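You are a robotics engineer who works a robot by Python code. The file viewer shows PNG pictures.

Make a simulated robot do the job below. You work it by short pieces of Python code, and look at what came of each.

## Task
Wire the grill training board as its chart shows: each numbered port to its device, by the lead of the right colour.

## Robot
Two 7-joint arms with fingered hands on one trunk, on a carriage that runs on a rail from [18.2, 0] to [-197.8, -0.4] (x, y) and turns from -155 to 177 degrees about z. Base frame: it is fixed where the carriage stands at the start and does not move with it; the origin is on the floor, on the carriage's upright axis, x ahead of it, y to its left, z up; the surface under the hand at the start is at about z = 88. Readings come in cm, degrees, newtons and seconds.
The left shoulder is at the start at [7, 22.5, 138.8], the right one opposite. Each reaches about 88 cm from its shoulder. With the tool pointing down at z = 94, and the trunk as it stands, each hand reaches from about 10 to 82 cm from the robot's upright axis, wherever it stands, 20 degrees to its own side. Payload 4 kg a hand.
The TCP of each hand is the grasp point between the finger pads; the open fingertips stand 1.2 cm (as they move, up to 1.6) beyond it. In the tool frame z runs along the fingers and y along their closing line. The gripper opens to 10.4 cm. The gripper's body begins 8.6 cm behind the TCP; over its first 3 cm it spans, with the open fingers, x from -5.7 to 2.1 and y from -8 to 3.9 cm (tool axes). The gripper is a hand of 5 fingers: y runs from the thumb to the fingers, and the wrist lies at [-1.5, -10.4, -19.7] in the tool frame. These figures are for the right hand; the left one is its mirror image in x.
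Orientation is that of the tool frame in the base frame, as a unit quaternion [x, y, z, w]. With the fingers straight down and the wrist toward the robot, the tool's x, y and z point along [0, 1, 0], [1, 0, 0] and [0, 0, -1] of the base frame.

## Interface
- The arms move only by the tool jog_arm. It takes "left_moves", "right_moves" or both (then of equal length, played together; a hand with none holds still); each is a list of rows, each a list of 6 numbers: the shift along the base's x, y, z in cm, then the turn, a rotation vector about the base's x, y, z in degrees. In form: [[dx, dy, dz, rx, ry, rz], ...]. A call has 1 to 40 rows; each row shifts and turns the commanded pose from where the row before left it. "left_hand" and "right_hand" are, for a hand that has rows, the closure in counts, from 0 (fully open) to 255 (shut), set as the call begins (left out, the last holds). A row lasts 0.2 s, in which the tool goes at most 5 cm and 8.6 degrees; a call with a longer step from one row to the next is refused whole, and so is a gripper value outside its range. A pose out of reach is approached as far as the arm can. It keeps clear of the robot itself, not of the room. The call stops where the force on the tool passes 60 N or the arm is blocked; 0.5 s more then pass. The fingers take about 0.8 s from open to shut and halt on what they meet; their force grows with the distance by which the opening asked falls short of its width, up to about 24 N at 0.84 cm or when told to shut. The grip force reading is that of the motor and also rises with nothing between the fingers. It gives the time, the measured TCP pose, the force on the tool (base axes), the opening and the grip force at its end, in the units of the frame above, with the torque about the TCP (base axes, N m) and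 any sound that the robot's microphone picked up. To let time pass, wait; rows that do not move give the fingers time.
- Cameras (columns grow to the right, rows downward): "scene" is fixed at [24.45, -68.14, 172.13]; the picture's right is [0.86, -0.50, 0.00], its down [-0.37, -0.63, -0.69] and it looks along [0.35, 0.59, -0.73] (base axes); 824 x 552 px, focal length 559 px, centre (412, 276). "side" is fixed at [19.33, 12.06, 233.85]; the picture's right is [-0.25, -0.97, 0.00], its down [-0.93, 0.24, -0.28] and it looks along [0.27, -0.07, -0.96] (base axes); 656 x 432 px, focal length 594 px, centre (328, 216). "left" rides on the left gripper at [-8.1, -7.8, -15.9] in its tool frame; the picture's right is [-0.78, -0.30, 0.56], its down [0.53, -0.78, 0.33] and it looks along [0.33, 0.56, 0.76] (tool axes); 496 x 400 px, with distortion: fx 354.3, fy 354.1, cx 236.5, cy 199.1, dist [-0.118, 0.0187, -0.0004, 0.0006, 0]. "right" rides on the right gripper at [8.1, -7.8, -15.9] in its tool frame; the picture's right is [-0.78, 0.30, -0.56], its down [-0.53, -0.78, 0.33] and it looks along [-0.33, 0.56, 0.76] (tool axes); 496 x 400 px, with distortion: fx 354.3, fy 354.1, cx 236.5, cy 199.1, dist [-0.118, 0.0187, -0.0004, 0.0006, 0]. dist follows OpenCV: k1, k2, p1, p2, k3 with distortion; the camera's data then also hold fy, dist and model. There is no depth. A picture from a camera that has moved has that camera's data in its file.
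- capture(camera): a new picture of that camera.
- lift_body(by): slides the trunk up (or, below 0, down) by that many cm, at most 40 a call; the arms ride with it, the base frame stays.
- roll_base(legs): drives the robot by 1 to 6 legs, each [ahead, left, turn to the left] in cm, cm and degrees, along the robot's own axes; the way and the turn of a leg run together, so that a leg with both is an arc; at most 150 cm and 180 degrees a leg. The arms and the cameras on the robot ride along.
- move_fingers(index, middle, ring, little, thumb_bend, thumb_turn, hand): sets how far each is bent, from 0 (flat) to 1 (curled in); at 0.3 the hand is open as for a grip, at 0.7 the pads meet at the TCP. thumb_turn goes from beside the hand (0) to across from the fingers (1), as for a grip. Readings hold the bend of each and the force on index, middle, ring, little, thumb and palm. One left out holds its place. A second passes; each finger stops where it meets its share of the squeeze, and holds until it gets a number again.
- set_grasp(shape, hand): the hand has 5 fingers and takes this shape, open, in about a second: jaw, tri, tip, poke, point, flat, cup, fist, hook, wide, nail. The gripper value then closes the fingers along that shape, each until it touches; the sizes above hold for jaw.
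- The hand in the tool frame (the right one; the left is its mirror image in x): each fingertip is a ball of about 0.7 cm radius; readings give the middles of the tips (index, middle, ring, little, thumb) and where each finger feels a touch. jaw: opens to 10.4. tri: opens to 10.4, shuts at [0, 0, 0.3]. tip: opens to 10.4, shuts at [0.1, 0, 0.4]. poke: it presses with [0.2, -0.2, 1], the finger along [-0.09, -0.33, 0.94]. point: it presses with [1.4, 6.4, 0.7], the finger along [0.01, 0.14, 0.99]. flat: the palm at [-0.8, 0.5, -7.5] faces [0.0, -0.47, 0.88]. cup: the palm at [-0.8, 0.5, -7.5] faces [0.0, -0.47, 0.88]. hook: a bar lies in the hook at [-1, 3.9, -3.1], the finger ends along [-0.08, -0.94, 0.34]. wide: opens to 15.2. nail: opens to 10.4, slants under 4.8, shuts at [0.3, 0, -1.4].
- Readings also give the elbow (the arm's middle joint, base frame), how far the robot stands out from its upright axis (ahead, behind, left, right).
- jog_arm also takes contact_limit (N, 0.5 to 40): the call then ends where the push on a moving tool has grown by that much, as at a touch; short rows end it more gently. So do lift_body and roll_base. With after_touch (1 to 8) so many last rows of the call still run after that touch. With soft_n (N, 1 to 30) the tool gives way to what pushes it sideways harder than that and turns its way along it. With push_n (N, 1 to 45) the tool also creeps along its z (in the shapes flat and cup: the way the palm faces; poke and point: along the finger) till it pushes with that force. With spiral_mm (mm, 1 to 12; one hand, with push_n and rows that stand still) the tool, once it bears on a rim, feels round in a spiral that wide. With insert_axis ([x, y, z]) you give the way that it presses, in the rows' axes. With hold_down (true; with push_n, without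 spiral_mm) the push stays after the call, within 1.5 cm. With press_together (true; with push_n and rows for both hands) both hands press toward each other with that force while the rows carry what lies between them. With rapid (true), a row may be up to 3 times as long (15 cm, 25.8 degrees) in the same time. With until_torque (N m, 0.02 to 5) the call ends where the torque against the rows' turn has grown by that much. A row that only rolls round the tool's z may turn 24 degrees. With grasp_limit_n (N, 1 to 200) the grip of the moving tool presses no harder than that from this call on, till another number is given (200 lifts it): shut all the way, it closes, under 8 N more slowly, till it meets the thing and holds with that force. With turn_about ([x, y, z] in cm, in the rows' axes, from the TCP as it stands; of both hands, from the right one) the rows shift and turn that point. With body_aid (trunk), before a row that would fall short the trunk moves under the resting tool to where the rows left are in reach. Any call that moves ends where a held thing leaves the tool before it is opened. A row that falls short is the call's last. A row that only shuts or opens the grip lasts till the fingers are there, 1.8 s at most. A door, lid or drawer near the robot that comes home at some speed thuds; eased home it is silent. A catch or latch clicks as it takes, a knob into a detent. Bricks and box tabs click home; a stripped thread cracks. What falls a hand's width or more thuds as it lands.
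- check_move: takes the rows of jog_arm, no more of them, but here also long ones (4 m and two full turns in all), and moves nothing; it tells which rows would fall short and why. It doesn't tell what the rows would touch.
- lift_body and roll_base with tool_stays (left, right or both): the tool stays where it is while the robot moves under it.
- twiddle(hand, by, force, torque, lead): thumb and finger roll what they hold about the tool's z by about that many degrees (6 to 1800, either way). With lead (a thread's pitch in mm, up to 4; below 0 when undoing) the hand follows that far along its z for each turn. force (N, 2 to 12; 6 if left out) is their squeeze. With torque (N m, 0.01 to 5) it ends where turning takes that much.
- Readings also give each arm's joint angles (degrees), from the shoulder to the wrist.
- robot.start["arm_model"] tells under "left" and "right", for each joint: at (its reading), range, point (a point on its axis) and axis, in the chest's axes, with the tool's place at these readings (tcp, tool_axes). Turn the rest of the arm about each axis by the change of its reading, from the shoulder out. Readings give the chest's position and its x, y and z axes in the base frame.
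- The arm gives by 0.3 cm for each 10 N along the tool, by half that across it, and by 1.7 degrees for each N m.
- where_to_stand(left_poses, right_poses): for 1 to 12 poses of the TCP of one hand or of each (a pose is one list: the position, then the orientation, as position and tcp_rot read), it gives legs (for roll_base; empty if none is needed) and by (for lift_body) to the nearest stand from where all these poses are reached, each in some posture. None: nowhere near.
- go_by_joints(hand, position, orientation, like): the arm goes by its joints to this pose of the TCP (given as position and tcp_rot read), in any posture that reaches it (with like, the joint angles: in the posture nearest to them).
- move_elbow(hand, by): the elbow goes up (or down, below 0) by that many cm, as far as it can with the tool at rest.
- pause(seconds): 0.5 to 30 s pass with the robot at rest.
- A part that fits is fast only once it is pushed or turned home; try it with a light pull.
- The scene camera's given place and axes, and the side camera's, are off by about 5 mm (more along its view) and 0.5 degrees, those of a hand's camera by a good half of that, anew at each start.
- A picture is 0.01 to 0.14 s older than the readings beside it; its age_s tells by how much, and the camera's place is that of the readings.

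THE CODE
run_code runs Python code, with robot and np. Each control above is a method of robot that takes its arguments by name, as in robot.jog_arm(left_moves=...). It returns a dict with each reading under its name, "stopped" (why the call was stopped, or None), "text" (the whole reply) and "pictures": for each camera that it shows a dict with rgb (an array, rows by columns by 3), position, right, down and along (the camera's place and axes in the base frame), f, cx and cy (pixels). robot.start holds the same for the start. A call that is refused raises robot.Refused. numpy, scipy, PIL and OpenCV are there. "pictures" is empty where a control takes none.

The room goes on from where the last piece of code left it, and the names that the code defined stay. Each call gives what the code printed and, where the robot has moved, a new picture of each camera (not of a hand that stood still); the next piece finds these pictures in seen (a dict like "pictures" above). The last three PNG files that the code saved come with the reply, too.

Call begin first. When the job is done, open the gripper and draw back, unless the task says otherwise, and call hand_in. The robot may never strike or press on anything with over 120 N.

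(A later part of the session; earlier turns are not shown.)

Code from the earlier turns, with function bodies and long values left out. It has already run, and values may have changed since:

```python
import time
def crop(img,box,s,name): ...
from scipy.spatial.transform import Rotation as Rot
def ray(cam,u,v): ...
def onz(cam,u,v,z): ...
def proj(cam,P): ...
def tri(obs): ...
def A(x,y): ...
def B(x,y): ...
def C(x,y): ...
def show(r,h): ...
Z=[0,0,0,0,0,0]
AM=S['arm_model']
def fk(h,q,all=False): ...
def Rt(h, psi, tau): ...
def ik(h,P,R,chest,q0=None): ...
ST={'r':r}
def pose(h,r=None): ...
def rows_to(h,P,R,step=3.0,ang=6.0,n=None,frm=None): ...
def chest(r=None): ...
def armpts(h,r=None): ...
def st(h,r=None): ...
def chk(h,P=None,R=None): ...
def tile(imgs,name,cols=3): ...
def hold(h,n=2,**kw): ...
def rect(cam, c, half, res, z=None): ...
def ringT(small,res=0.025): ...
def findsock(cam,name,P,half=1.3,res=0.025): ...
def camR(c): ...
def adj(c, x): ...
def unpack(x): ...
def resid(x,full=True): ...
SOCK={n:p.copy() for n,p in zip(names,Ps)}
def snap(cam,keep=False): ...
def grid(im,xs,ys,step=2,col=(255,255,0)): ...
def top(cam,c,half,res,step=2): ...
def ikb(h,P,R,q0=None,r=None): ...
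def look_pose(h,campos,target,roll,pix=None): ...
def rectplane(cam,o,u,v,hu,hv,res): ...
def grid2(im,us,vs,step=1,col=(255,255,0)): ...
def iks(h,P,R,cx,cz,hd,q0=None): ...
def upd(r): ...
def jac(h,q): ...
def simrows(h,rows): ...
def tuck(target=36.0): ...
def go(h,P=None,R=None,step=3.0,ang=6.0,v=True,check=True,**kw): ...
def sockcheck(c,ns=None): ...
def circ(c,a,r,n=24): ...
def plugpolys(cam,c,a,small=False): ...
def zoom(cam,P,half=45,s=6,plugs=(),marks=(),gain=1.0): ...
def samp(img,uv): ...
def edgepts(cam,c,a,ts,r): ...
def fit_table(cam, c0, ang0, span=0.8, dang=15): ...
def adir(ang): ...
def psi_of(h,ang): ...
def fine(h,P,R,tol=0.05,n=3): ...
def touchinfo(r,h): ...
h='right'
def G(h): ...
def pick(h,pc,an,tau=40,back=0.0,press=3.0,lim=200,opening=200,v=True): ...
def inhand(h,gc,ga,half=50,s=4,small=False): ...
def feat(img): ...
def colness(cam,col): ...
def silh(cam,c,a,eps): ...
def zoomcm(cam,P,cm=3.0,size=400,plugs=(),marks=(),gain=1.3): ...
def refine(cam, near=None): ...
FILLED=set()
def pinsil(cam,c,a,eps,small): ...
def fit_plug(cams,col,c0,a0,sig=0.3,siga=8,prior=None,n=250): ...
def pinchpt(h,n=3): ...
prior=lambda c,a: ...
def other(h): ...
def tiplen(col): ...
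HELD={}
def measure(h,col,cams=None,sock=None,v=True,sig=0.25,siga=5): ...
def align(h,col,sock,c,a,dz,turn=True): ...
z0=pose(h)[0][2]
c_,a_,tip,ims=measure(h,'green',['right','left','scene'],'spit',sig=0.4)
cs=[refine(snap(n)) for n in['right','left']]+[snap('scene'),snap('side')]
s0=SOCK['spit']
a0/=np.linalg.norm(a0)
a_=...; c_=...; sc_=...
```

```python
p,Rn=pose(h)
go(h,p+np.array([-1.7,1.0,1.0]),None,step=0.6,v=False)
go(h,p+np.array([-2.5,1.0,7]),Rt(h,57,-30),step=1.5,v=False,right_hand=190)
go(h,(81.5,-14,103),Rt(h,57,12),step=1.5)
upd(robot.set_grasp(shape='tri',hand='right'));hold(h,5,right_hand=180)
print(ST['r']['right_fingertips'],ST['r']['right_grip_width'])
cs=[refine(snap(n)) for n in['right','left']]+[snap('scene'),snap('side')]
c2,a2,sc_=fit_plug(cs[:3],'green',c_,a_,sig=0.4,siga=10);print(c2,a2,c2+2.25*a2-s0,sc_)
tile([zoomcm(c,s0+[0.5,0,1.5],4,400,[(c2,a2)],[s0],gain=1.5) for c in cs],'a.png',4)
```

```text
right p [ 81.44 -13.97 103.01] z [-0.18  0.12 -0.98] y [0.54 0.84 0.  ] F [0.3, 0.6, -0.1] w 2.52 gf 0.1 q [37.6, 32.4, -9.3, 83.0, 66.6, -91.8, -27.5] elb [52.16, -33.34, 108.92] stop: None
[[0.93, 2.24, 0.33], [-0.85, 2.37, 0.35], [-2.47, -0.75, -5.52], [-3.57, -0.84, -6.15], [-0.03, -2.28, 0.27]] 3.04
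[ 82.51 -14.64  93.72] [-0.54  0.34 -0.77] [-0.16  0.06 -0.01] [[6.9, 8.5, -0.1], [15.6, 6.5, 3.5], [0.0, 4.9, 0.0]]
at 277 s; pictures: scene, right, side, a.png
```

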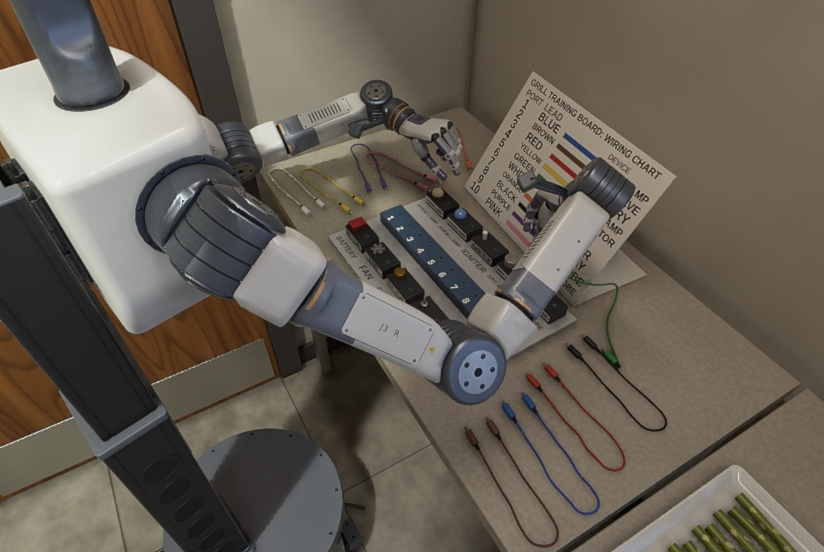

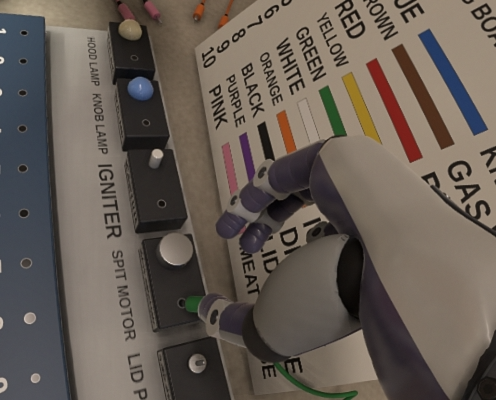

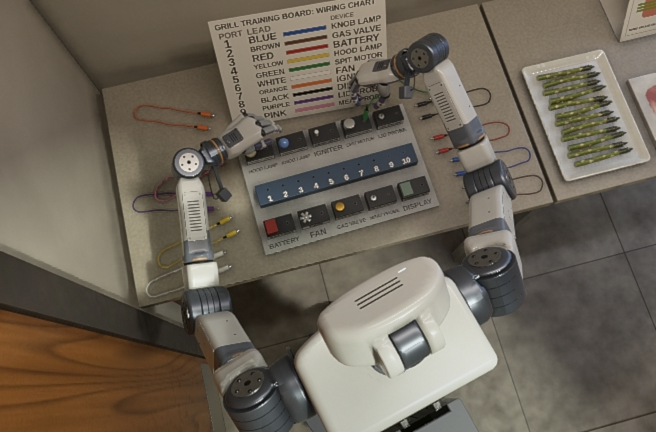

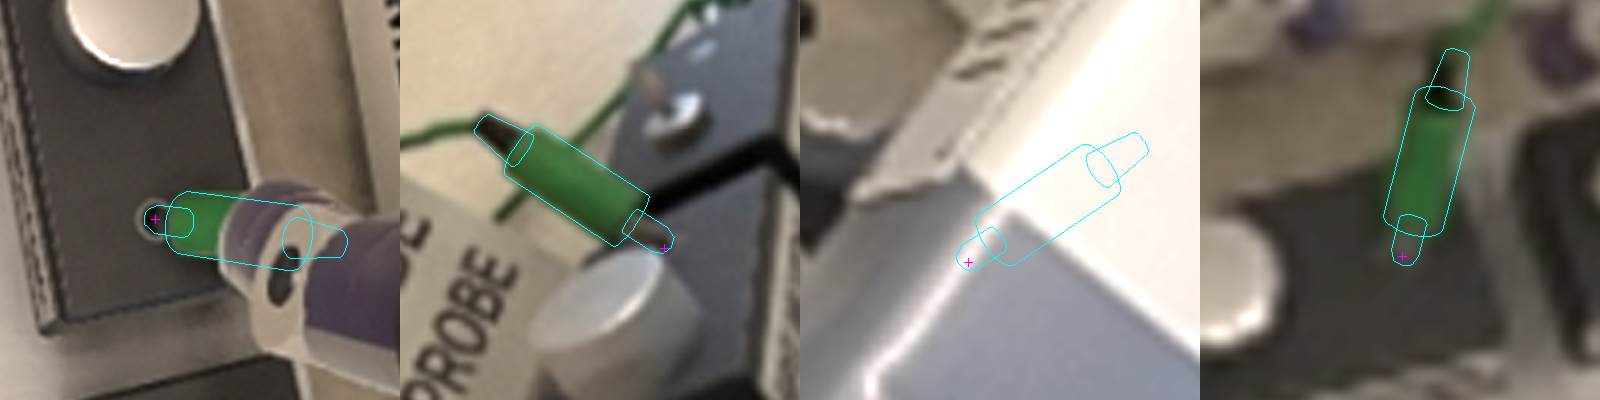

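```python
c_,a_=c2,a2
psi=psi_of(h,np.degrees(np.arctan2(a_[1],a_[0])));R=Rt(h,psi,17);Gt=np.array([0,0.1,0.3])
P=c_-0.15*a_-R@Gt;print(psi,P,R.T@a_)
go(h,P+[0,0,4],R,step=1.5,v=False,right_hand=190);fine(h,P+[0,0,2.5],R)
r=go(h,P,R,step=0.5,contact_limit=3);fine(h,P,R);st(h)
cs=[refine(snap(n)) for n in['right','left']]
ims=[zoomcm(c,c_,4,400,[(c_,a_)],[s0],gain=1.5) for c in cs]
r=hold(h,8,right_hand=255,grasp_limit_n=8);print(r['right_grip_width'],r['right_grip_force'],touchinfo(r,h),r['right_fingertips'])
cs=[refine(snap(n)) for n in['right','left']]
ims+=[zoomcm(c,c_,4,400,[(c_,a_)],[s0],gain=1.5) for c in cs];tile(ims,'a.png',4)
p,Rn=pose(h);HELD[h]=(Rn.T@(c_-p),Rn.T@a_);print(HELD)
```

```text
57.587036578030904 [ 82.61 -14.83  94.13] [0.39 0.   0.92]
right p [ 82.52 -14.79  94.01] z [-0.25  0.16 -0.96] y [0.54 0.84 0.  ] F [-0.4, -0.4, 0.2] w 2.74 gf 0.2 q [36.0, 29.5, -10.2, 67.4, 67.6, -85.5, -39.4] elb [51.41, -32.01, 107.55] stop: None
right p [ 82.57 -14.93  93.99] z [-0.25  0.16 -0.96] y [0.54 0.84 0.  ] F [-0.3, -0.2, 0.1] w 2.74 gf 0.0 q [35.7, 29.7, -10.0, 67.7, 67.5, -85.4, -38.9] elb [51.59, -32.32, 107.75] stop: None
0.49 8.3 {'right_mean force': [-0.07, 0.25, 0.22], 'right_finger forces': [3.1, 3.8, 0.0, 0.1, 6.9, 0.0], 'right_touch': [[0.6, 0.55, 0.62], [-0.63, 0.47, 0.29], None, None, [0.0, -0.45, 0.18]]} [[0.9, 0.9, 0.38], [-0.82, 0.81, 0.43], [-2.55, -0.53, -6.52], [-3.67, -0.49, -6.97], [-0.03, -1.08, 0.31]]
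{'right': (array([0.11, 0.18, 0.35]), array([ 0.38, -0.01,  0.92]))}
at 287 s; pictures: scene, right, side, a.png
```

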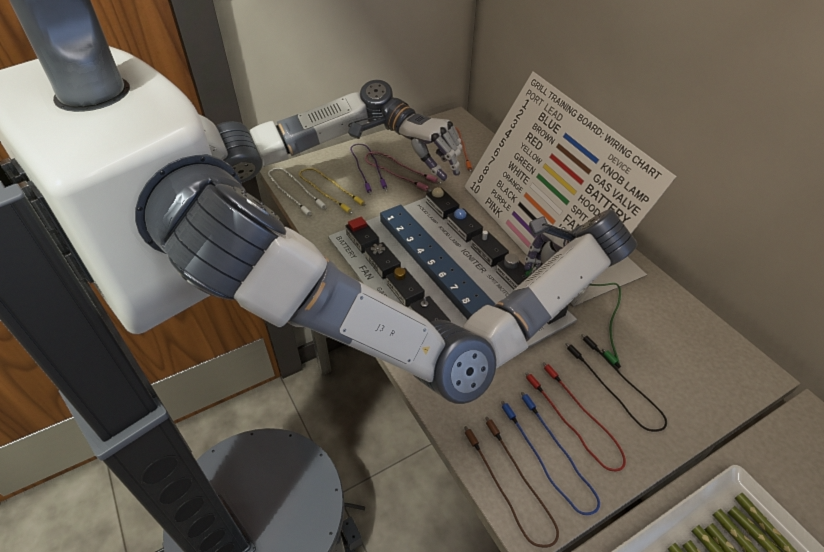

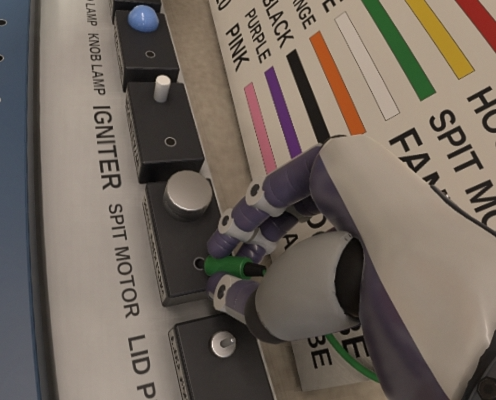

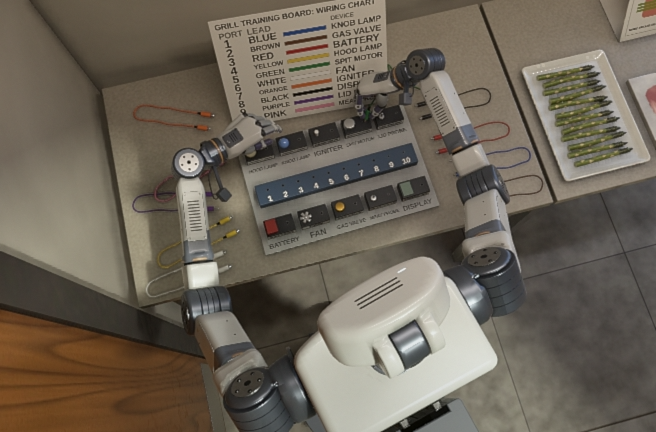

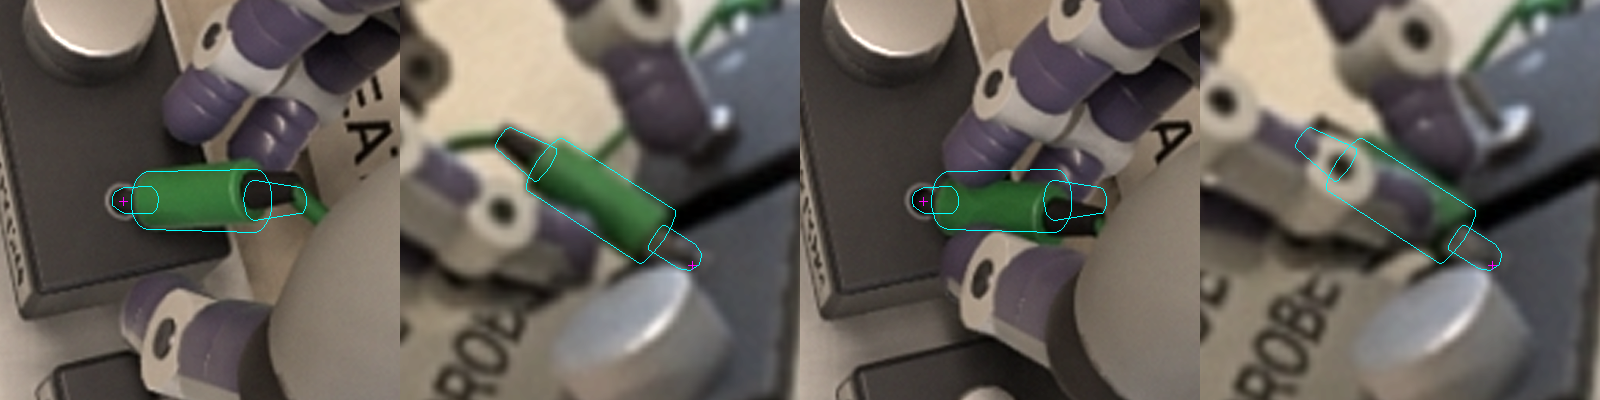

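```python
def pinchpt(h,n=3):
    T=[]
    for k in range(n):
        t=hold(h,1).get(h+'_touch')
        if t and t[4] is not None:
            if t[0] is not None and t[1] is not None: T.append(np.array(t[4])+[0,0.58,0])
            elif t[0] is not None: T.append((np.array(t[0])+t[4])/2)
    if not T: raise RuntimeError('nothing held')
    return np.array(T)
r=upd(robot.jog_arm(right_moves=[[0,0,0.4,0,0,0]]*3+[Z]))
r=hold(h,5,right_hand=255,grasp_limit_n=14);print(r['right_grip_force'],touchinfo(r,h))
p,Rn=pose(h);c_=p+Rn@HELD[h][0];a_=Rn@HELD[h][1]
def align(h,col,sock,c,a,dz,turn=True):
    p,Rn=pose(h);tip=c+a*tiplen(col)
    ax=np.cross(a,[0,0,-1.]);s_=np.linalg.norm(ax);dR=Rot.from_rotvec(ax/max(s_,1e-9)*np.arctan2(s_,-a[2])).as_matrix() if turn else np.eye(3)
    P=SOCK[sock]+[0,0,dz]-dR@(tip-p)
    rows=rows_to(h,P,dR@Rn,0.6,3)
    upd(robot.jog_arm(**{h+'_moves':rows+[Z]*2}))
align(h,'green','spit',c_,a_,1.5)
c_,a_,tip,ims=measure(h,'green',['right','left','scene'],'spit',sig=0.3,siga=10)
align(h,'green','spit',c_,a_,0.45)
c_,a_,tip,ims2=measure(h,'green',['right','left','scene'],'spit');tile(ims+ims2,'a.png');print(touchinfo(ST['r'],h))
```

```text
13.9 {'right_mean force': [-0.11, 0.05, 0.04], 'right_finger forces': [5.1, 6.1, 0.1, 0.1, 11.9, 0.1], 'right_touch': [[0.68, 0.47, 0.47], [-0.54, 0.45, 0.24], None, None, [0.03, -0.53, 0.26]]}
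meas tip [ 81.81 -14.29  93.58] axis [ 0.14 -0.04 -0.99] ('off', array([ 0.35, -0.35,  1.58])) [[8.8, 5.6, 2.9], [1.1, 3.8, 1.4], [1.2, 5.0, 1.4]] nref [2, 5, None] tool [-0.03  0.04  0.44] [0.25 0.04 0.97] gf 14.2
meas tip [ 81.51 -13.97  92.48] axis [ 0.05 -0.03 -1.  ] ('off', array([ 0.05, -0.03,  0.48])) [[10.3, 2.9, 2.9], [1.2, 6.9, 0.7], [-0.0, 5.8, -0.1]] nref [3, 5, None] tool [ 0.06 -0.06  0.43] [0.2  0.04 0.98] gf 13.5
{'right_mean force': [0.41, -0.01, -0.13], 'right_finger forces': [6.8, 7.6, 0.0, 0.0, 12.3, 0.0], 'right_touch': [[0.6, 0.53, 0.51], [-0.46, 0.48, 0.36], None, None, [0.04, -0.45, 0.15]]}
at 296 s; pictures: scene, right, side, a.png
```

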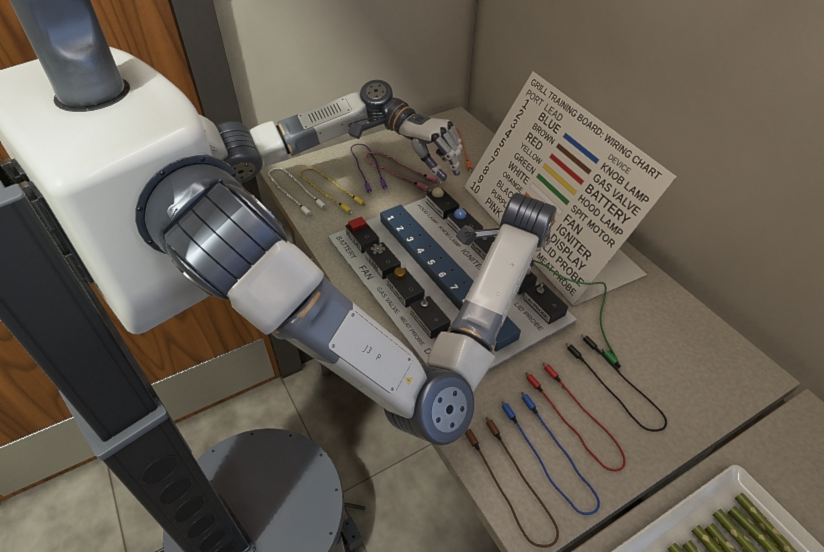

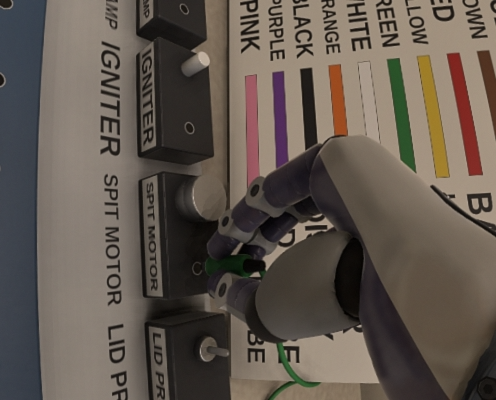

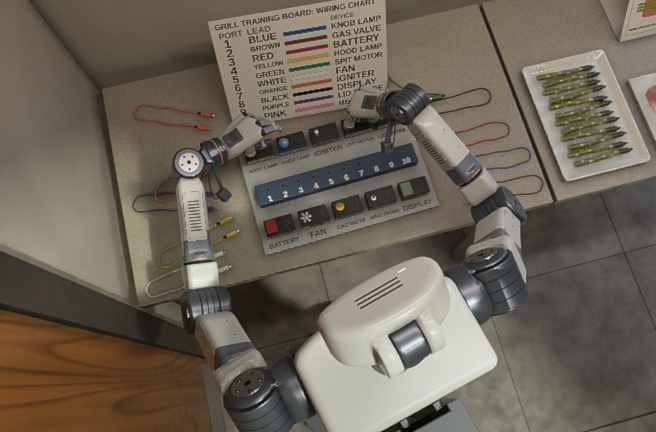

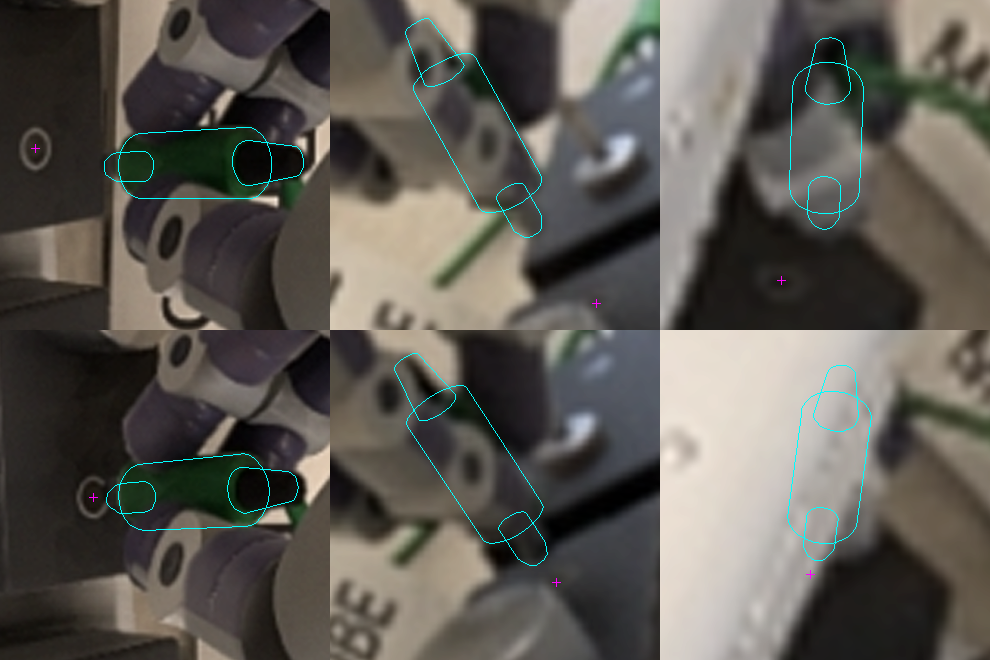

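```python
upd(robot.jog_arm(right_moves=[[-0.05,0.03,0,0,0,0],Z]))
z0=pose(h)[0][2]
for k in range(14):
    r=upd(robot.jog_arm(right_moves=[[0,0,-0.15,0,0,0],Z,Z,Z]));F=np.array(r['right_mean force'])
    print(k,round(pose(h)[0][2]-z0,2),F,r['right_grip_force'],r.get('right_touch'))
    if F[2]>9 or r['stopped']: break
c_,a_,tip,ims=measure(h,'green',['right','left'],'spit',sig=0.4);tile(ims,'a.png')
```

```text
0 -0.16 [-0.36  0.22 -0.08] 14.0 [[0.59, 0.5, 0.46], [-0.42, 0.47, 0.39], None, None, [-0.03, -0.5, 0.28]]
1 -0.32 [ 0.18  0.13 -0.34] 13.9 [[0.65, 0.45, 0.57], [-0.56, 0.53, 0.28], None, None, [0.05, -0.49, 0.23]]
2 -0.46 [ 0.37  0.03 -0.24] 14.0 [[0.58, 0.49, 0.36], [-0.58, 0.42, 0.24], None, None, [-0.05, -0.41, 0.24]]
3 -0.46 [ 0.06 -0.34  1.16] 13.9 [[0.47, 0.48, 0.44], [-0.57, 0.51, 0.31], None, None, [-0.02, -0.41, 0.2]]
4 -0.66 [0.12 0.09 2.66] 14.1 [[0.61, 0.51, 0.41], [-0.6, 0.52, 0.31], None, None, [-0.04, -0.46, 0.23]]
5 -0.78 [0.16 0.01 3.19] 13.6 [[0.57, 0.54, 0.44], [-0.62, 0.47, 0.3], None, None, [0.04, -0.58, 0.17]]
6 -0.83 [ 0.16 -0.22  5.08] 14.2 [[0.51, 0.47, 0.47], [-0.57, 0.52, 0.39], None, None, [0.01, -0.5, 0.25]]
7 -0.77 [-0.09 -0.15  5.9 ] 14.5 [[0.43, 0.48, 0.45], [-0.61, 0.52, 0.31], None, None, [-0.16, -0.44, 0.2]]
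8 -0.8 [-0.89 -0.03  6.45] 14.3 [[0.48, 0.56, 0.33], [-0.65, 0.51, 0.37], None, None, [-0.09, -0.55, 0.2]]
9 -0.96 [-0.55  0.12  7.71] 14.3 [[0.47, 0.58, 0.41], [-0.66, 0.51, 0.32], None, None, [-0.2, -0.48, 0.19]]
10 -1.04 [-1.2  -0.25  9.07] 13.9 [[0.51, 0.49, 0.44], [-0.61, 0.5, 0.32], None, None, [-0.15, -0.52, 0.23]]
meas tip [ 81.55 -14.09  91.44] axis [ 0.08 -0.06 -0.99] ('off', array([ 0.09, -0.16, -0.56])) [[10.5, 6.2, 2.8], [2.4, 6.3, 1.5]] nref [1, 5] tool [-0.16 -0.12  0.39] [0.16 0.02 0.99] gf 14.3
at 308 s; pictures: scene, right, side, a.png
```

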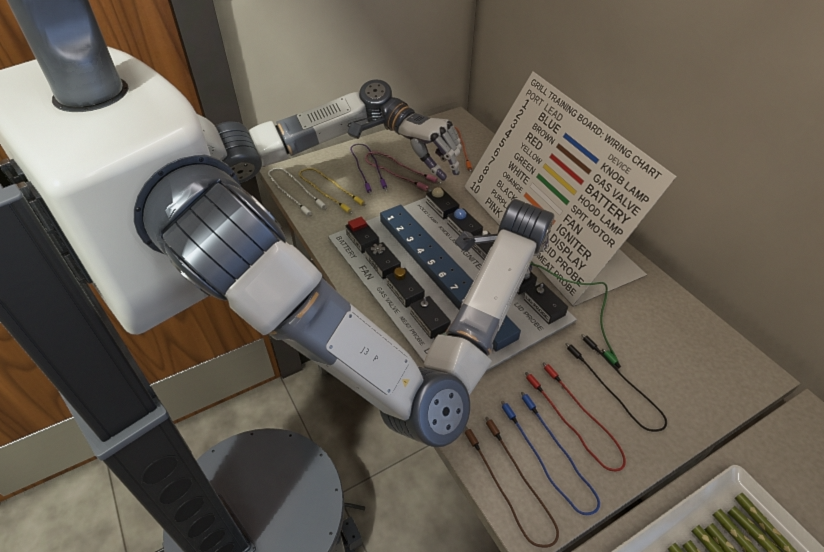

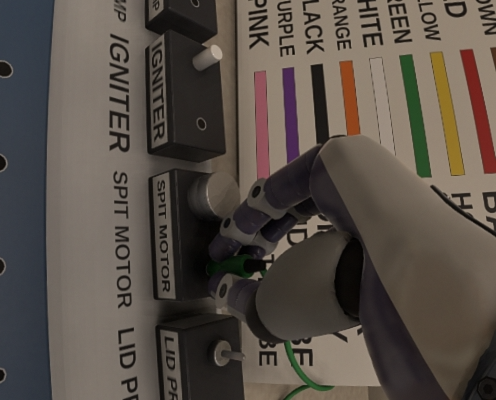

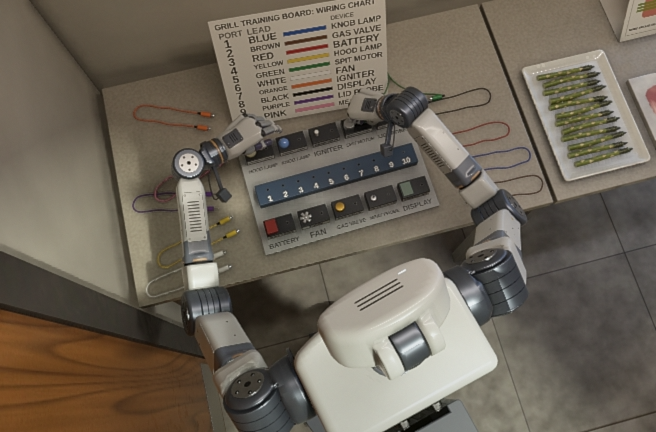

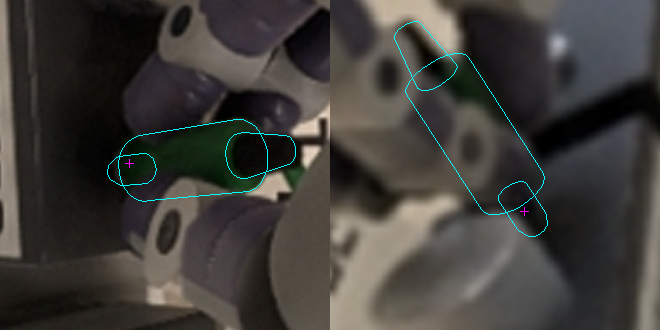

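```python
for k in range(10):
    r=upd(robot.jog_arm(right_moves=[[0,0,-0.15,0,0,0],Z,Z,Z]));F=np.array(r['right_mean force'])
    print(k,round(pose(h)[0][2]-z0,2),F,r['right_grip_force'],r.get('right_touch'))
    if F[2]>17 or r['stopped']: break
c_,a_,tip,ims=measure(h,'green',['right','left'],'spit',sig=0.4)
ims+=[zoomcm(snap(n),s0+[0,0,1],3,330,gain=2.5) for n in ['right','left']];tile(ims,'a.png',4)
```

```text
0 -1.09 [-1.48 -0.16 10.91] 14.2 [[0.4, 0.55, 0.4], [-0.62, 0.52, 0.34], None, None, [-0.07, -0.5, 0.38]]
  >> heard: snap
1 -1.33 [-0.46 -0.21 10.77] 13.8 [[0.49, 0.44, 0.37], [-0.42, 0.51, 0.31], None, None, [-0.1, -0.5, 0.22]]
2 -1.46 [ 0.41 -1.43  8.75] 14.0 [[0.48, 0.45, 0.38], [-0.48, 0.5, 0.32], None, None, [-0.09, -0.56, 0.2]]
3 -1.49 [-0.42 -1.96 11.14] 13.8 [[0.54, 0.45, 0.39], [-0.58, 0.46, 0.14], None, None, [-0.08, -0.53, 0.23]]
4 -1.51 [-0.46 -2.63 12.43] 13.7 [[0.48, 0.42, 0.47], [-0.6, 0.54, 0.18], None, None, [-0.12, -0.55, 0.25]]
5 -1.62 [-0.03 -1.82 14.05] 14.1 [[0.59, 0.45, 0.46], [-0.57, 0.49, 0.21], None, None, [-0.12, -0.42, 0.21]]
6 -1.67 [-0.23 -2.63 16.87] 13.7 [[0.65, 0.36, 0.36], [-0.59, 0.53, 0.24], None, None, [0.08, -0.54, 0.18]]
7 -1.74 [ 0.04 -2.45 18.98] 14.0 [[0.62, 0.39, 0.51], [-0.5, 0.39, 0.23], None, None, [-0.13, -0.59, 0.18]]
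meas tip [ 81.92 -14.03  90.95] axis [ 0.16 -0.05 -0.99] ('off', array([ 0.46, -0.09, -1.05])) [[8.8, 3.0, 2.5], [2.6, 4.9, 0.7]] nref [1, 6] tool [-0.25 -0.05  0.22] [0.11 0.07 0.99] gf 13.9
at 316 s; pictures: scene, right, side, a.png
```

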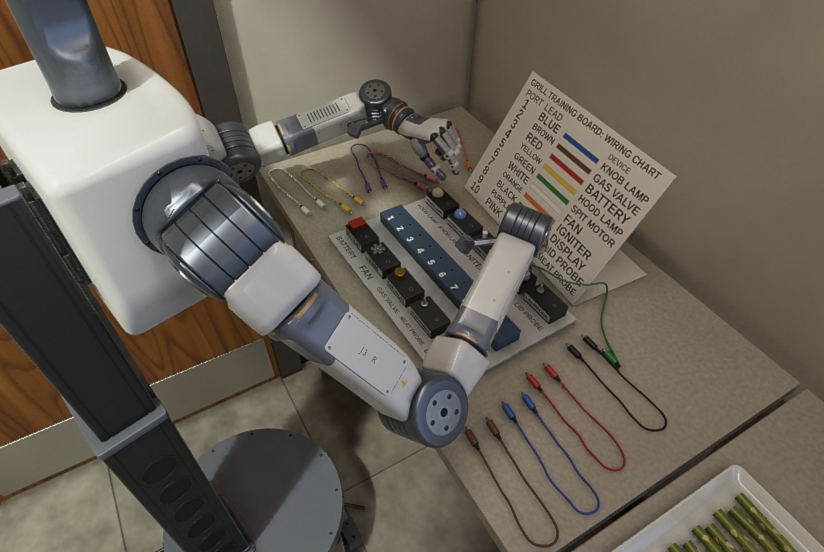

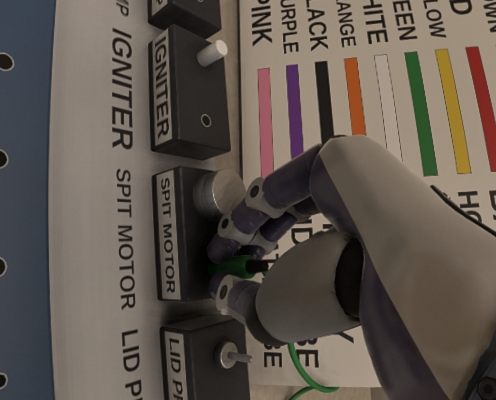

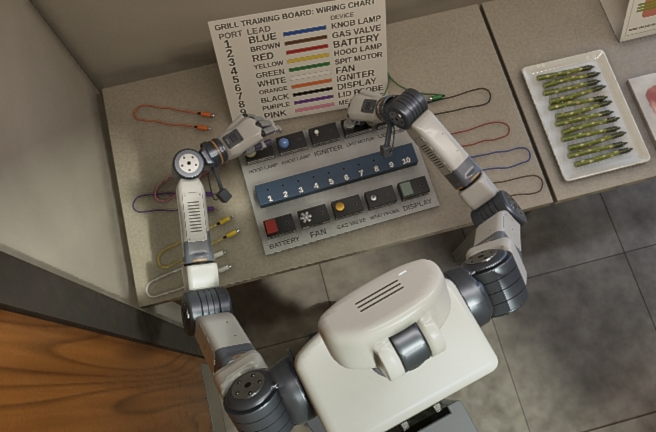

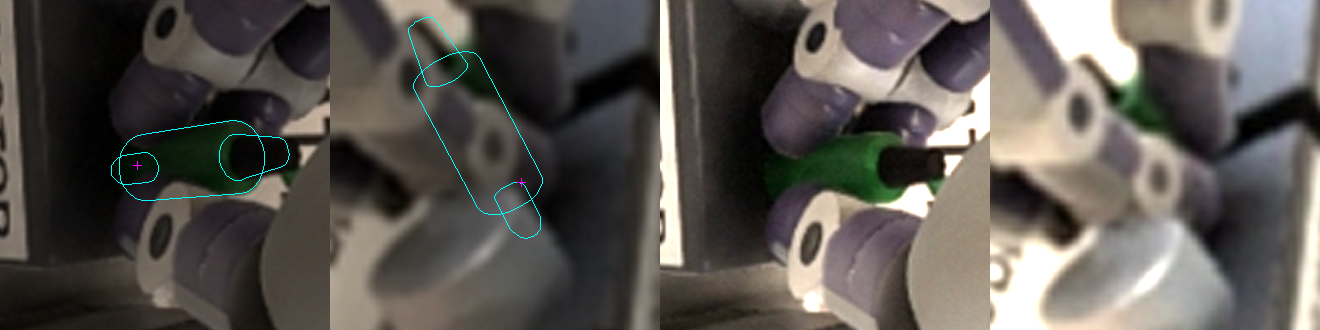

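```python
for k in range(14):
    F=np.array(ST['r']['right_mean force'])
    r=upd(robot.jog_arm(right_moves=[[0,0,0.4 if F[2]>8 else 0.15,0,0,0],Z,Z,Z]));F=np.array(r['right_mean force'])
    print(k,round(pose(h)[0][2]-z0,2),F)
    if F[2]<-1.5 or r['stopped']: break
r=upd(robot.jog_arm(right_moves=[[0,0,-0.15,0,0,0],Z,Z]))
r=hold(h,5,right_hand=190);print(touchinfo(r,h))
p,Rn=pose(h)
r=go(h,p+[0,0,5],None,step=0.6,contact_limit=3)
r=go(h,p+[-2,-6,12],None,step=1.5)
FILLED.add('spit')
cs=[refine(snap(n)) for n in['right','left']]+[snap('scene'),snap('side')]
c2,a2,sc_=fit_plug(cs[:2],'green',s0+[0,0,1.3],np.array([0,0,-1.]),sig=0.3,siga=5);print(c2-s0,a2,sc_)
tile([zoomcm(c,s0+[0,0,1.5],4,400,[(s0+[0,0,1.3],np.array([0,0,-1.]))],[s0],gain=1.5) for c in cs],'a.png',4)
```

```text
0 -1.71 [-0.38 -2.16 13.49]
1 -1.62 [ 1.13 -1.17  8.44]
2 -1.51 [ 2.13 -1.72  2.62]
3 -1.47 [ 1.81 -1.2   0.97]
4 -1.47 [ 0.83 -0.66 -1.13]
5 -1.44 [-0.17  0.16 -4.2 ]
{'right_mean force': [-0.8, -2.43, 1.07], 'right_finger forces': [6.6, 0.0, 0.0, 0.0, 0.0, 0.1], 'right_touch': [[1.35, 2.8, 0.05], None, None, None, None]}
  >> stopped in row 3 (right hand): the force on the tool changed by as much as was asked; the commanded pose now lies on the row's line, as far along as the tool got
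STOPPED stopped in row 3 (right hand): the force on the tool changed by as much as was asked; the commanded pose now lies on the row's line, as far along as the tool got
right p [ 81.49 -13.99  94.72] z [ 0.2  -0.17 -0.97] y [ 0.54  0.84 -0.03] F [2.7, -1.9, 2.4] w 2.93 gf 0.1 q [23.3, 32.9, -15.6, 97.6, 42.5, -72.7, -31.1] elb [46.05, -34.67, 104.87] stop: stopped in row 3 (right hand): the force on the tool changed by as much as was asked; the commanded pose now lies on the row's line, as far along as the tool got
right p [ 79.28 -19.95 105.78] z [ 0.2  -0.17 -0.97] y [ 0.54  0.84 -0.04] F [0.2, -0.5, -0.4] w 2.77 gf 0.1 q [26.4, 43.2, -7.1, 107.6, 54.9, -85.7, -28.6] elb [47.28, -39.9, 109.03] stop: None
[-0.03  0.    1.27] [-0.03 -0.03 -1.  ] [[15.1, 1.5, 2.7], [12.6, 3.4, 3.6]]
at 328 s; pictures: scene, right, side, a.png
```

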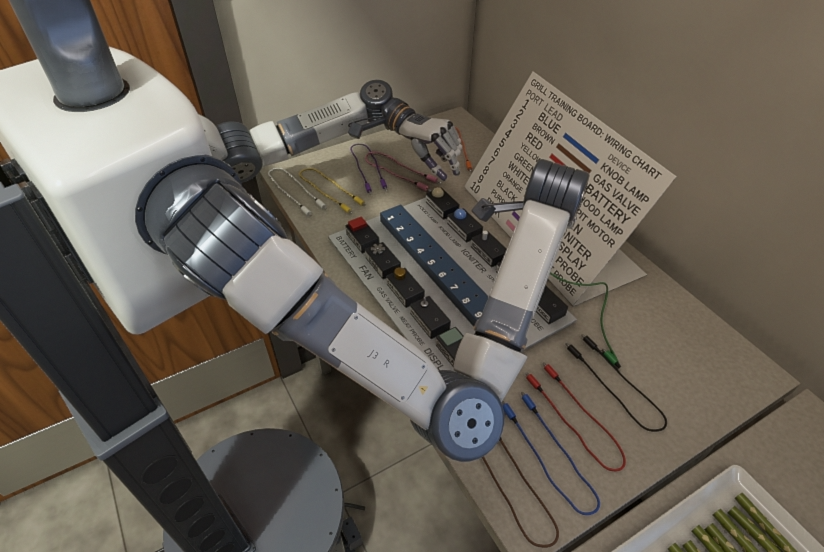

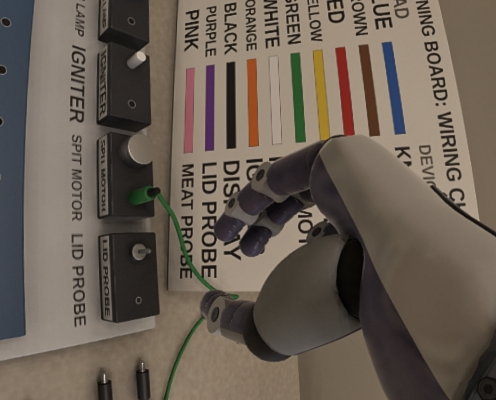

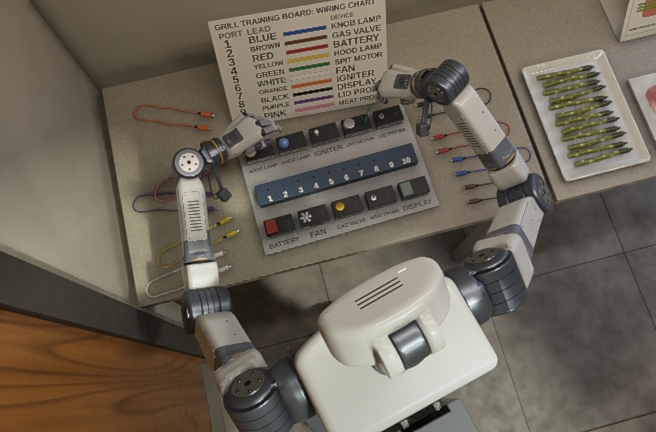

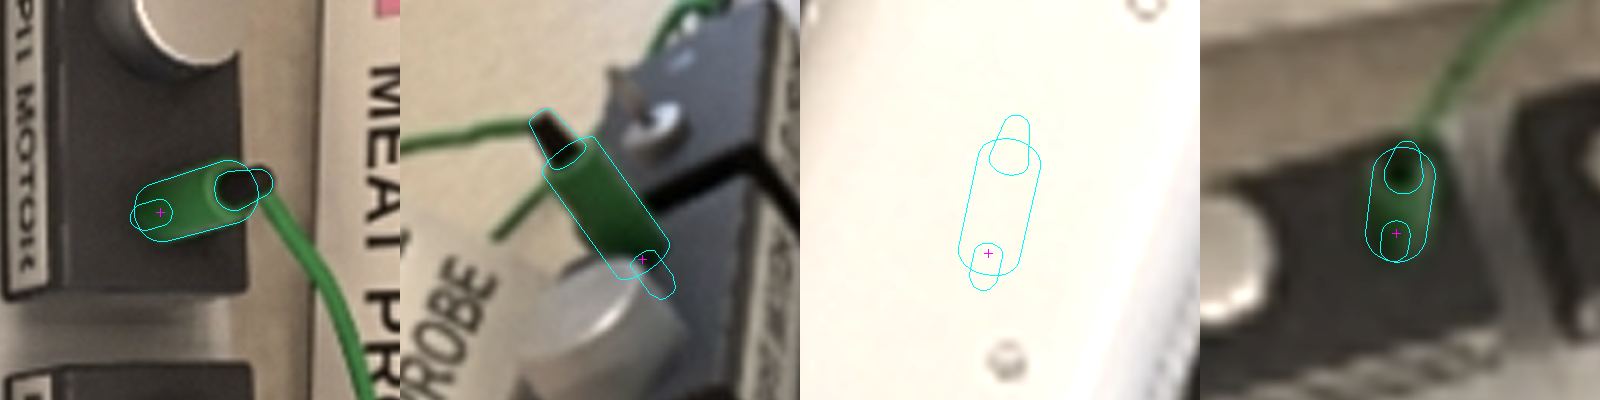

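```python
def hand_spheres(h,shape,openy=0.0):
    o=openy
    def chain(pts,n=3):
        out=[]
        for a,b in zip(pts[:-1],pts[1:]):
            for t in np.linspace(0,1,n,endpoint=False): out.append(np.array(a)*(1-t)+np.array(b)*t)
        return out+[np.array(pts[-1],float)]
    ix=0.15 if shape=='tip' else 0.88
    S_=chain([(ix,1.05+o,0.35,.72),(ix+.2,2.1+o*.8,-1.2,.85),(ix*.4+.7,3.2+o*.6,-3.3,.95),(1.3,2.6,-8.2,1.1)])
    S_+=chain([(0,-1.1-o,0.3,.8),(0.2,-1.7-o*.9,-1.6,.9),(0.6,-3.0-o*.6,-4.5,1.5),(0.8,-3.5,-8,2.2)])
    if shape=='tip': S_+=chain([(-.85,-.4,-4.7,.7),(-1,.6,-3.2,.85),(-1.3,3,-3.2,.9),(-1.1,2.6,-8.2,1.1)])
    else: S_+=chain([(-.85,1.0+o,0.35,.72),(-.9,2.1+o*.8,-1.2,.85),(-1,3.2+o*.6,-3.3,.95),(-1.1,2.6,-8.2,1.1)])
    S_+=chain([(-2.5,-.7,-5.5,.7),(-2.6,.4,-3.8,.85),(-2.9,2.7,-3.8,.9),(-3,2.3,-8.2,1.0)])
    S_+=chain([(-3.6,-.8,-6.2,.7),(-3.9,0,-4.8,.8),(-4.2,2,-4.7,.85),(-4.5,1.7,-8.4,1.0)])
    S_+=chain([(-1.5,-.5,-10,3.8),(-1.5,-5.5,-13.5,3.3),(-1.5,-10.4,-19.7,5)])
    S_+=chain([(1.5,-7.8,-15.9,.9),(6.5,-8,-16.2,.9)])+[np.array([8.3,-8.2,-16.4,2.2])]
    S_=np.array(S_,float)
    if h=='left': S_[:,0]*=-1
    return S_
def wsph(h,P,R,shape,o=0):
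    s_=hand_spheres(h,shape,o);return s_[:,:3]@R.T+P,s_[:,3]
def clear(A_,B_): return (np.linalg.norm(A_[0][:,None]-B_[0][None],axis=2)-A_[1][:,None]-B_[1][None]).min()
def sg(h): return 1 if h=='right' else -1
def a_tool(h,theta): t=np.radians(theta);return np.array([sg(h)*np.cos(t),0,np.sin(t)])
def frame_for(h,theta,a,yhint):
    y=yhint-a*(yhint@a);y/=np.linalg.norm(y);at=a_tool(h,theta);yt=np.array([0,1.,0])
    return np.stack([a,y,np.cross(a,y)],1)@np.stack([at,yt,np.cross(at,yt)],1).T
def pair(g,H,az,tilt,roll_r,roll_g,th1=-15,th2=82):
    # mirrored for a left giver; az: heading of the pin, tilt: from straight down
    m=np.array([1,sg(g),1.]);az_,t=np.radians(az),np.radians(tilt)
    a=np.array([np.cos(az_)*np.sin(t),np.sin(az_)*np.sin(t),-np.cos(t)]);e1=np.array([-np.sin(az_),np.cos(az_),0]);e2=np.cross(a,e1)
    yr=np.cos(np.radians(roll_r))*e1+np.sin(np.radians(roll_r))*e2;yg=-(np.cos(np.radians(roll_g))*e1+np.sin(np.radians(roll_g))*e2)
    a,yr,yg=a*m,yr*m,yg*m;rc=other(g)
    Rr=frame_for(rc,th2,a,yr);Rg=frame_for(g,th1,a,yg)
    Pr=H-0.75*a-Rr@np.array([0,0.1,0.3]);Pg=H+0.95*a-Rg@np.array([0,-0.15,0.65])
    return a,Pg,Rg,Pr,Rr
def margin(h,q):
    rg=np.array(AM[h]['range']);return np.minimum(q-rg[:,0],rg[:,1]-q).min()
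t0=time.time()
H=np.array([66,-15,104.])
for az,tilt,rr,rg_ in [(-135,60,0,0),(-150,45,0,0),(-150,30,0,0),(-160,45,0,0),(-135,45,0,0),(-135,60,30,0),(-135,60,-30,0),(-150,50,0,30),(-150,50,0,-30),(-120,60,0,30),(-120,60,0,-30)]:
    a,Pg,Rg,Pr,Rr=pair('right',H,az,tilt,rr,rg_)
    A_,B_=wsph('right',Pg,Rg,'tip'),wsph('left',Pr,Rr,'tri',0.8)
    print(az,tilt,rr,rg_,'clr %.2f lowR %.1f lowL %.1f'%(clear(A_,B_),(A_[0][:,2]-A_[1]).min(),(B_[0][:,2]-B_[1]).min()))
    print('    R',*iks('right',Pg,Rg,17.6,134,0,[25,45,-45,100,60,-40,-70]));print('    L',*iks('left',Pr,Rr,17.6,134,0,[30,10,-25,70,90,-70,-40]))
print(time.time()-t0)
```

```text
-135 60 0 0 clr 0.36 lowR 102.9 lowL 103.0
    R [  25.   51.  -31.  107.  105.  -71. -122.] 0.0 [ 35.74 -48.11 114.51] [ 63.26 -32.3  118.99]
    L [ 49.  14. -60.  81.  91. -52.  13.] 0.0 [ 50.36  29.26 112.77] [ 70.81   4.73 115.52]
-150 45 0 0 clr 0.36 lowR 102.5 lowL 103.3
    R [   1.   43.  -11.  117.   94.  -58. -125.] 0.0 [ 27.06 -45.21 108.73] [ 55.94 -32.7  114.81]
    L [ 59.  11. -68.  76.  93. -59.   2.] 0.0 [ 53.98  26.99 117.37] [ 72.66   1.02 119.62]
-150 30 0 0 clr 0.36 lowR 97.4 lowL 103.6
    R [ 15.  65. -47. 113. -31.  26.  -1.] 0.0 [ 29.99 -52.78 119.35] [ 54.03 -33.8  109.9 ]
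    L [ 65.  12. -75.  85.  79. -56.  12.] 0.0 [ 55.21  27.71 120.  ] [ 68.75  -1.23 122.65]
-160 45 0 0 clr 0.36 lowR 102.5 lowL 103.3
    R [   5.   58.  -28.  123.   88.  -31. -111.] 0.0 [ 28.13 -50.88 115.5 ] [ 53.02 -30.68 114.81]
    L [ 62.   6. -68.  66. 101. -67. -12.] 0.0 [ 54.92  24.32 118.59] [ 75.34  -0.38 119.62]
-135 45 0 0 clr 0.36 lowR 102.5 lowL 103.3
    R [  10.   41.  -13.  106.  104.  -74. -138.] 0.0 [ 30.95 -44.52 108.8 ] [ 60.86 -34.7  114.81]
    L [ 57.  16. -70.  88.  77. -51.  26.] 0.0 [ 52.78  30.08 116.43] [ 68.28   2.2  119.62]
-135 60 30 0 clr 0.42 lowR 102.9 lowL 102.7
    R [  25.   51.  -31.  107.  105.  -71. -122.] 0.0 [ 35.74 -48.11 114.51] [ 63.26 -32.3  118.99]
    L [ 41.   8. -48.  70. 107. -61. -33.] 0.0 [ 48.02  25.82 109.49] [ 73.27   6.11 110.8 ]
-135 60 -30 0 clr 0.44 lowR 102.9 lowL 102.3
    R [  25.   51.  -31.  107.  105.  -71. -122.] 0.0 [ 35.74 -48.11 114.51] [ 63.26 -32.3  118.99]
    L [ 61.  14. -72.  82.  83. -58.  54.] 0.0 [ 54.08  28.97 118.22] [ 70.47   1.46 119.94]
-150 50 0 30 clr 0.44 lowR 102.2 lowL 103.2
    R [ 26.  59. -54. 134.  28. -46. -58.] 0.0 [ 33.87 -50.95 117.72] [ 49.74 -23.1  118.19]
    L [ 57.  10. -65.  72.  97. -61.  -1.] 0.0 [ 53.55  26.47 116.5 ] [ 73.79   1.68 118.36]
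-150 50 0 -30 clr 0.42 lowR 99.6 lowL 103.2
    R [  15.   35.  -13.   90.  118.  -87. -135.] 0.0 [ 33.9  -41.76 107.49] [ 65.5  -37.17 110.3 ]
    L [ 57.  10. -65.  72.  97. -61.  -1.] 0.0 [ 53.55  26.47 116.5 ] [ 73.79   1.68 118.36]
-120 60 0 30 clr 0.44 lowR 102.4 lowL 103.0
    R [  42.   64.  -59.  122.   83.  -49. -114.] 0.0 [ 36.6  -52.19 122.38] [ 57.34 -27.78 121.12]
    L [ 47.  20. -64.  94.  70. -40.  41.] 0.0 [ 48.84  32.47 112.25] [ 65.54   5.3  115.52]
-120 60 0 -30 clr 0.42 lowR 102.4 lowL 103.0
    R [  49.   37.  -54.   64.  133. -108. -144.] 0.0 [ 46.67 -41.76 116.61] [ 77.29 -33.35 112.2 ]
    L [ 47.  20. -64.  94.  70. -40.  41.] 0.0 [ 48.84  32.47 112.25] [ 65.54   5.3  115.52]
11.337167978286743
at 328 s; pictures: none, as the robot has not moved
```

```python
_go=go
def go(h,P=None,R=None,soft=False,**kw):
    r=_go(h,P,R,**kw)
    if r['stopped'] and not soft: raise RuntimeError('stopped: '+r['stopped'])
    return r
go('right',(82,-36,104),Rt('right',0,0))
upd(robot.set_grasp(shape='tip',hand='right'));hold('right',5,right_hand=200)
go('left',(72,14,110),None);upd(robot.set_grasp(shape='tri',hand='left'));hold('left',5,left_hand=185)
go('right',(84,-37,98),Rt('right',0,10));hold('right')
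c=snap('right')
pc,an,sc_=fit_table(c,np.array([85.0,-35.3,88.6]),90,0.8,15);print(pc,an,sc_)
tile([top(c,(85,-35,88.6),(7,9),0.03),zoom(c,pc,46,5,[(pc,adir(an))])],'a.png')
```

```text
right p [ 81.87 -35.99 103.9 ] z [-0.  0. -1.] y [ 1.    0.01 -0.  ] F [0.6, -0.2, -0.2] w 2.77 gf 0.2 q [17.6, 43.1, 11.7, 99.0, 37.0, -85.7, 8.6] elb [43.73, -41.04, 107.83] stop: None
left p [ 71.97  13.91 110.12] z [ 0.24 -0.63 -0.74] y [ 0.24 -0.7   0.67] F [-0.1, -0.2, 0.0] w 2.58 gf 0.0 q [35.6, 19.6, -22.5, 89.6, 97.4, -68.4, -58.2] elb [36.87, 38.69, 105.51] stop: None
right p [ 84.14 -36.85  97.97] z [-0.    0.17 -0.99] y [ 1.  0. -0.] F [0.4, 0.7, -0.2] w 2.25 gf 0.1 q [17.1, 39.3, 14.7, 86.0, 43.3, -75.8, 2.0] elb [43.76, -39.6, 106.57] stop: None
[ 85.02 -35.57  88.6 ] 89.76520774691471 252.64718627929688
at 340 s; pictures: scene, right, left, side, a.png
```

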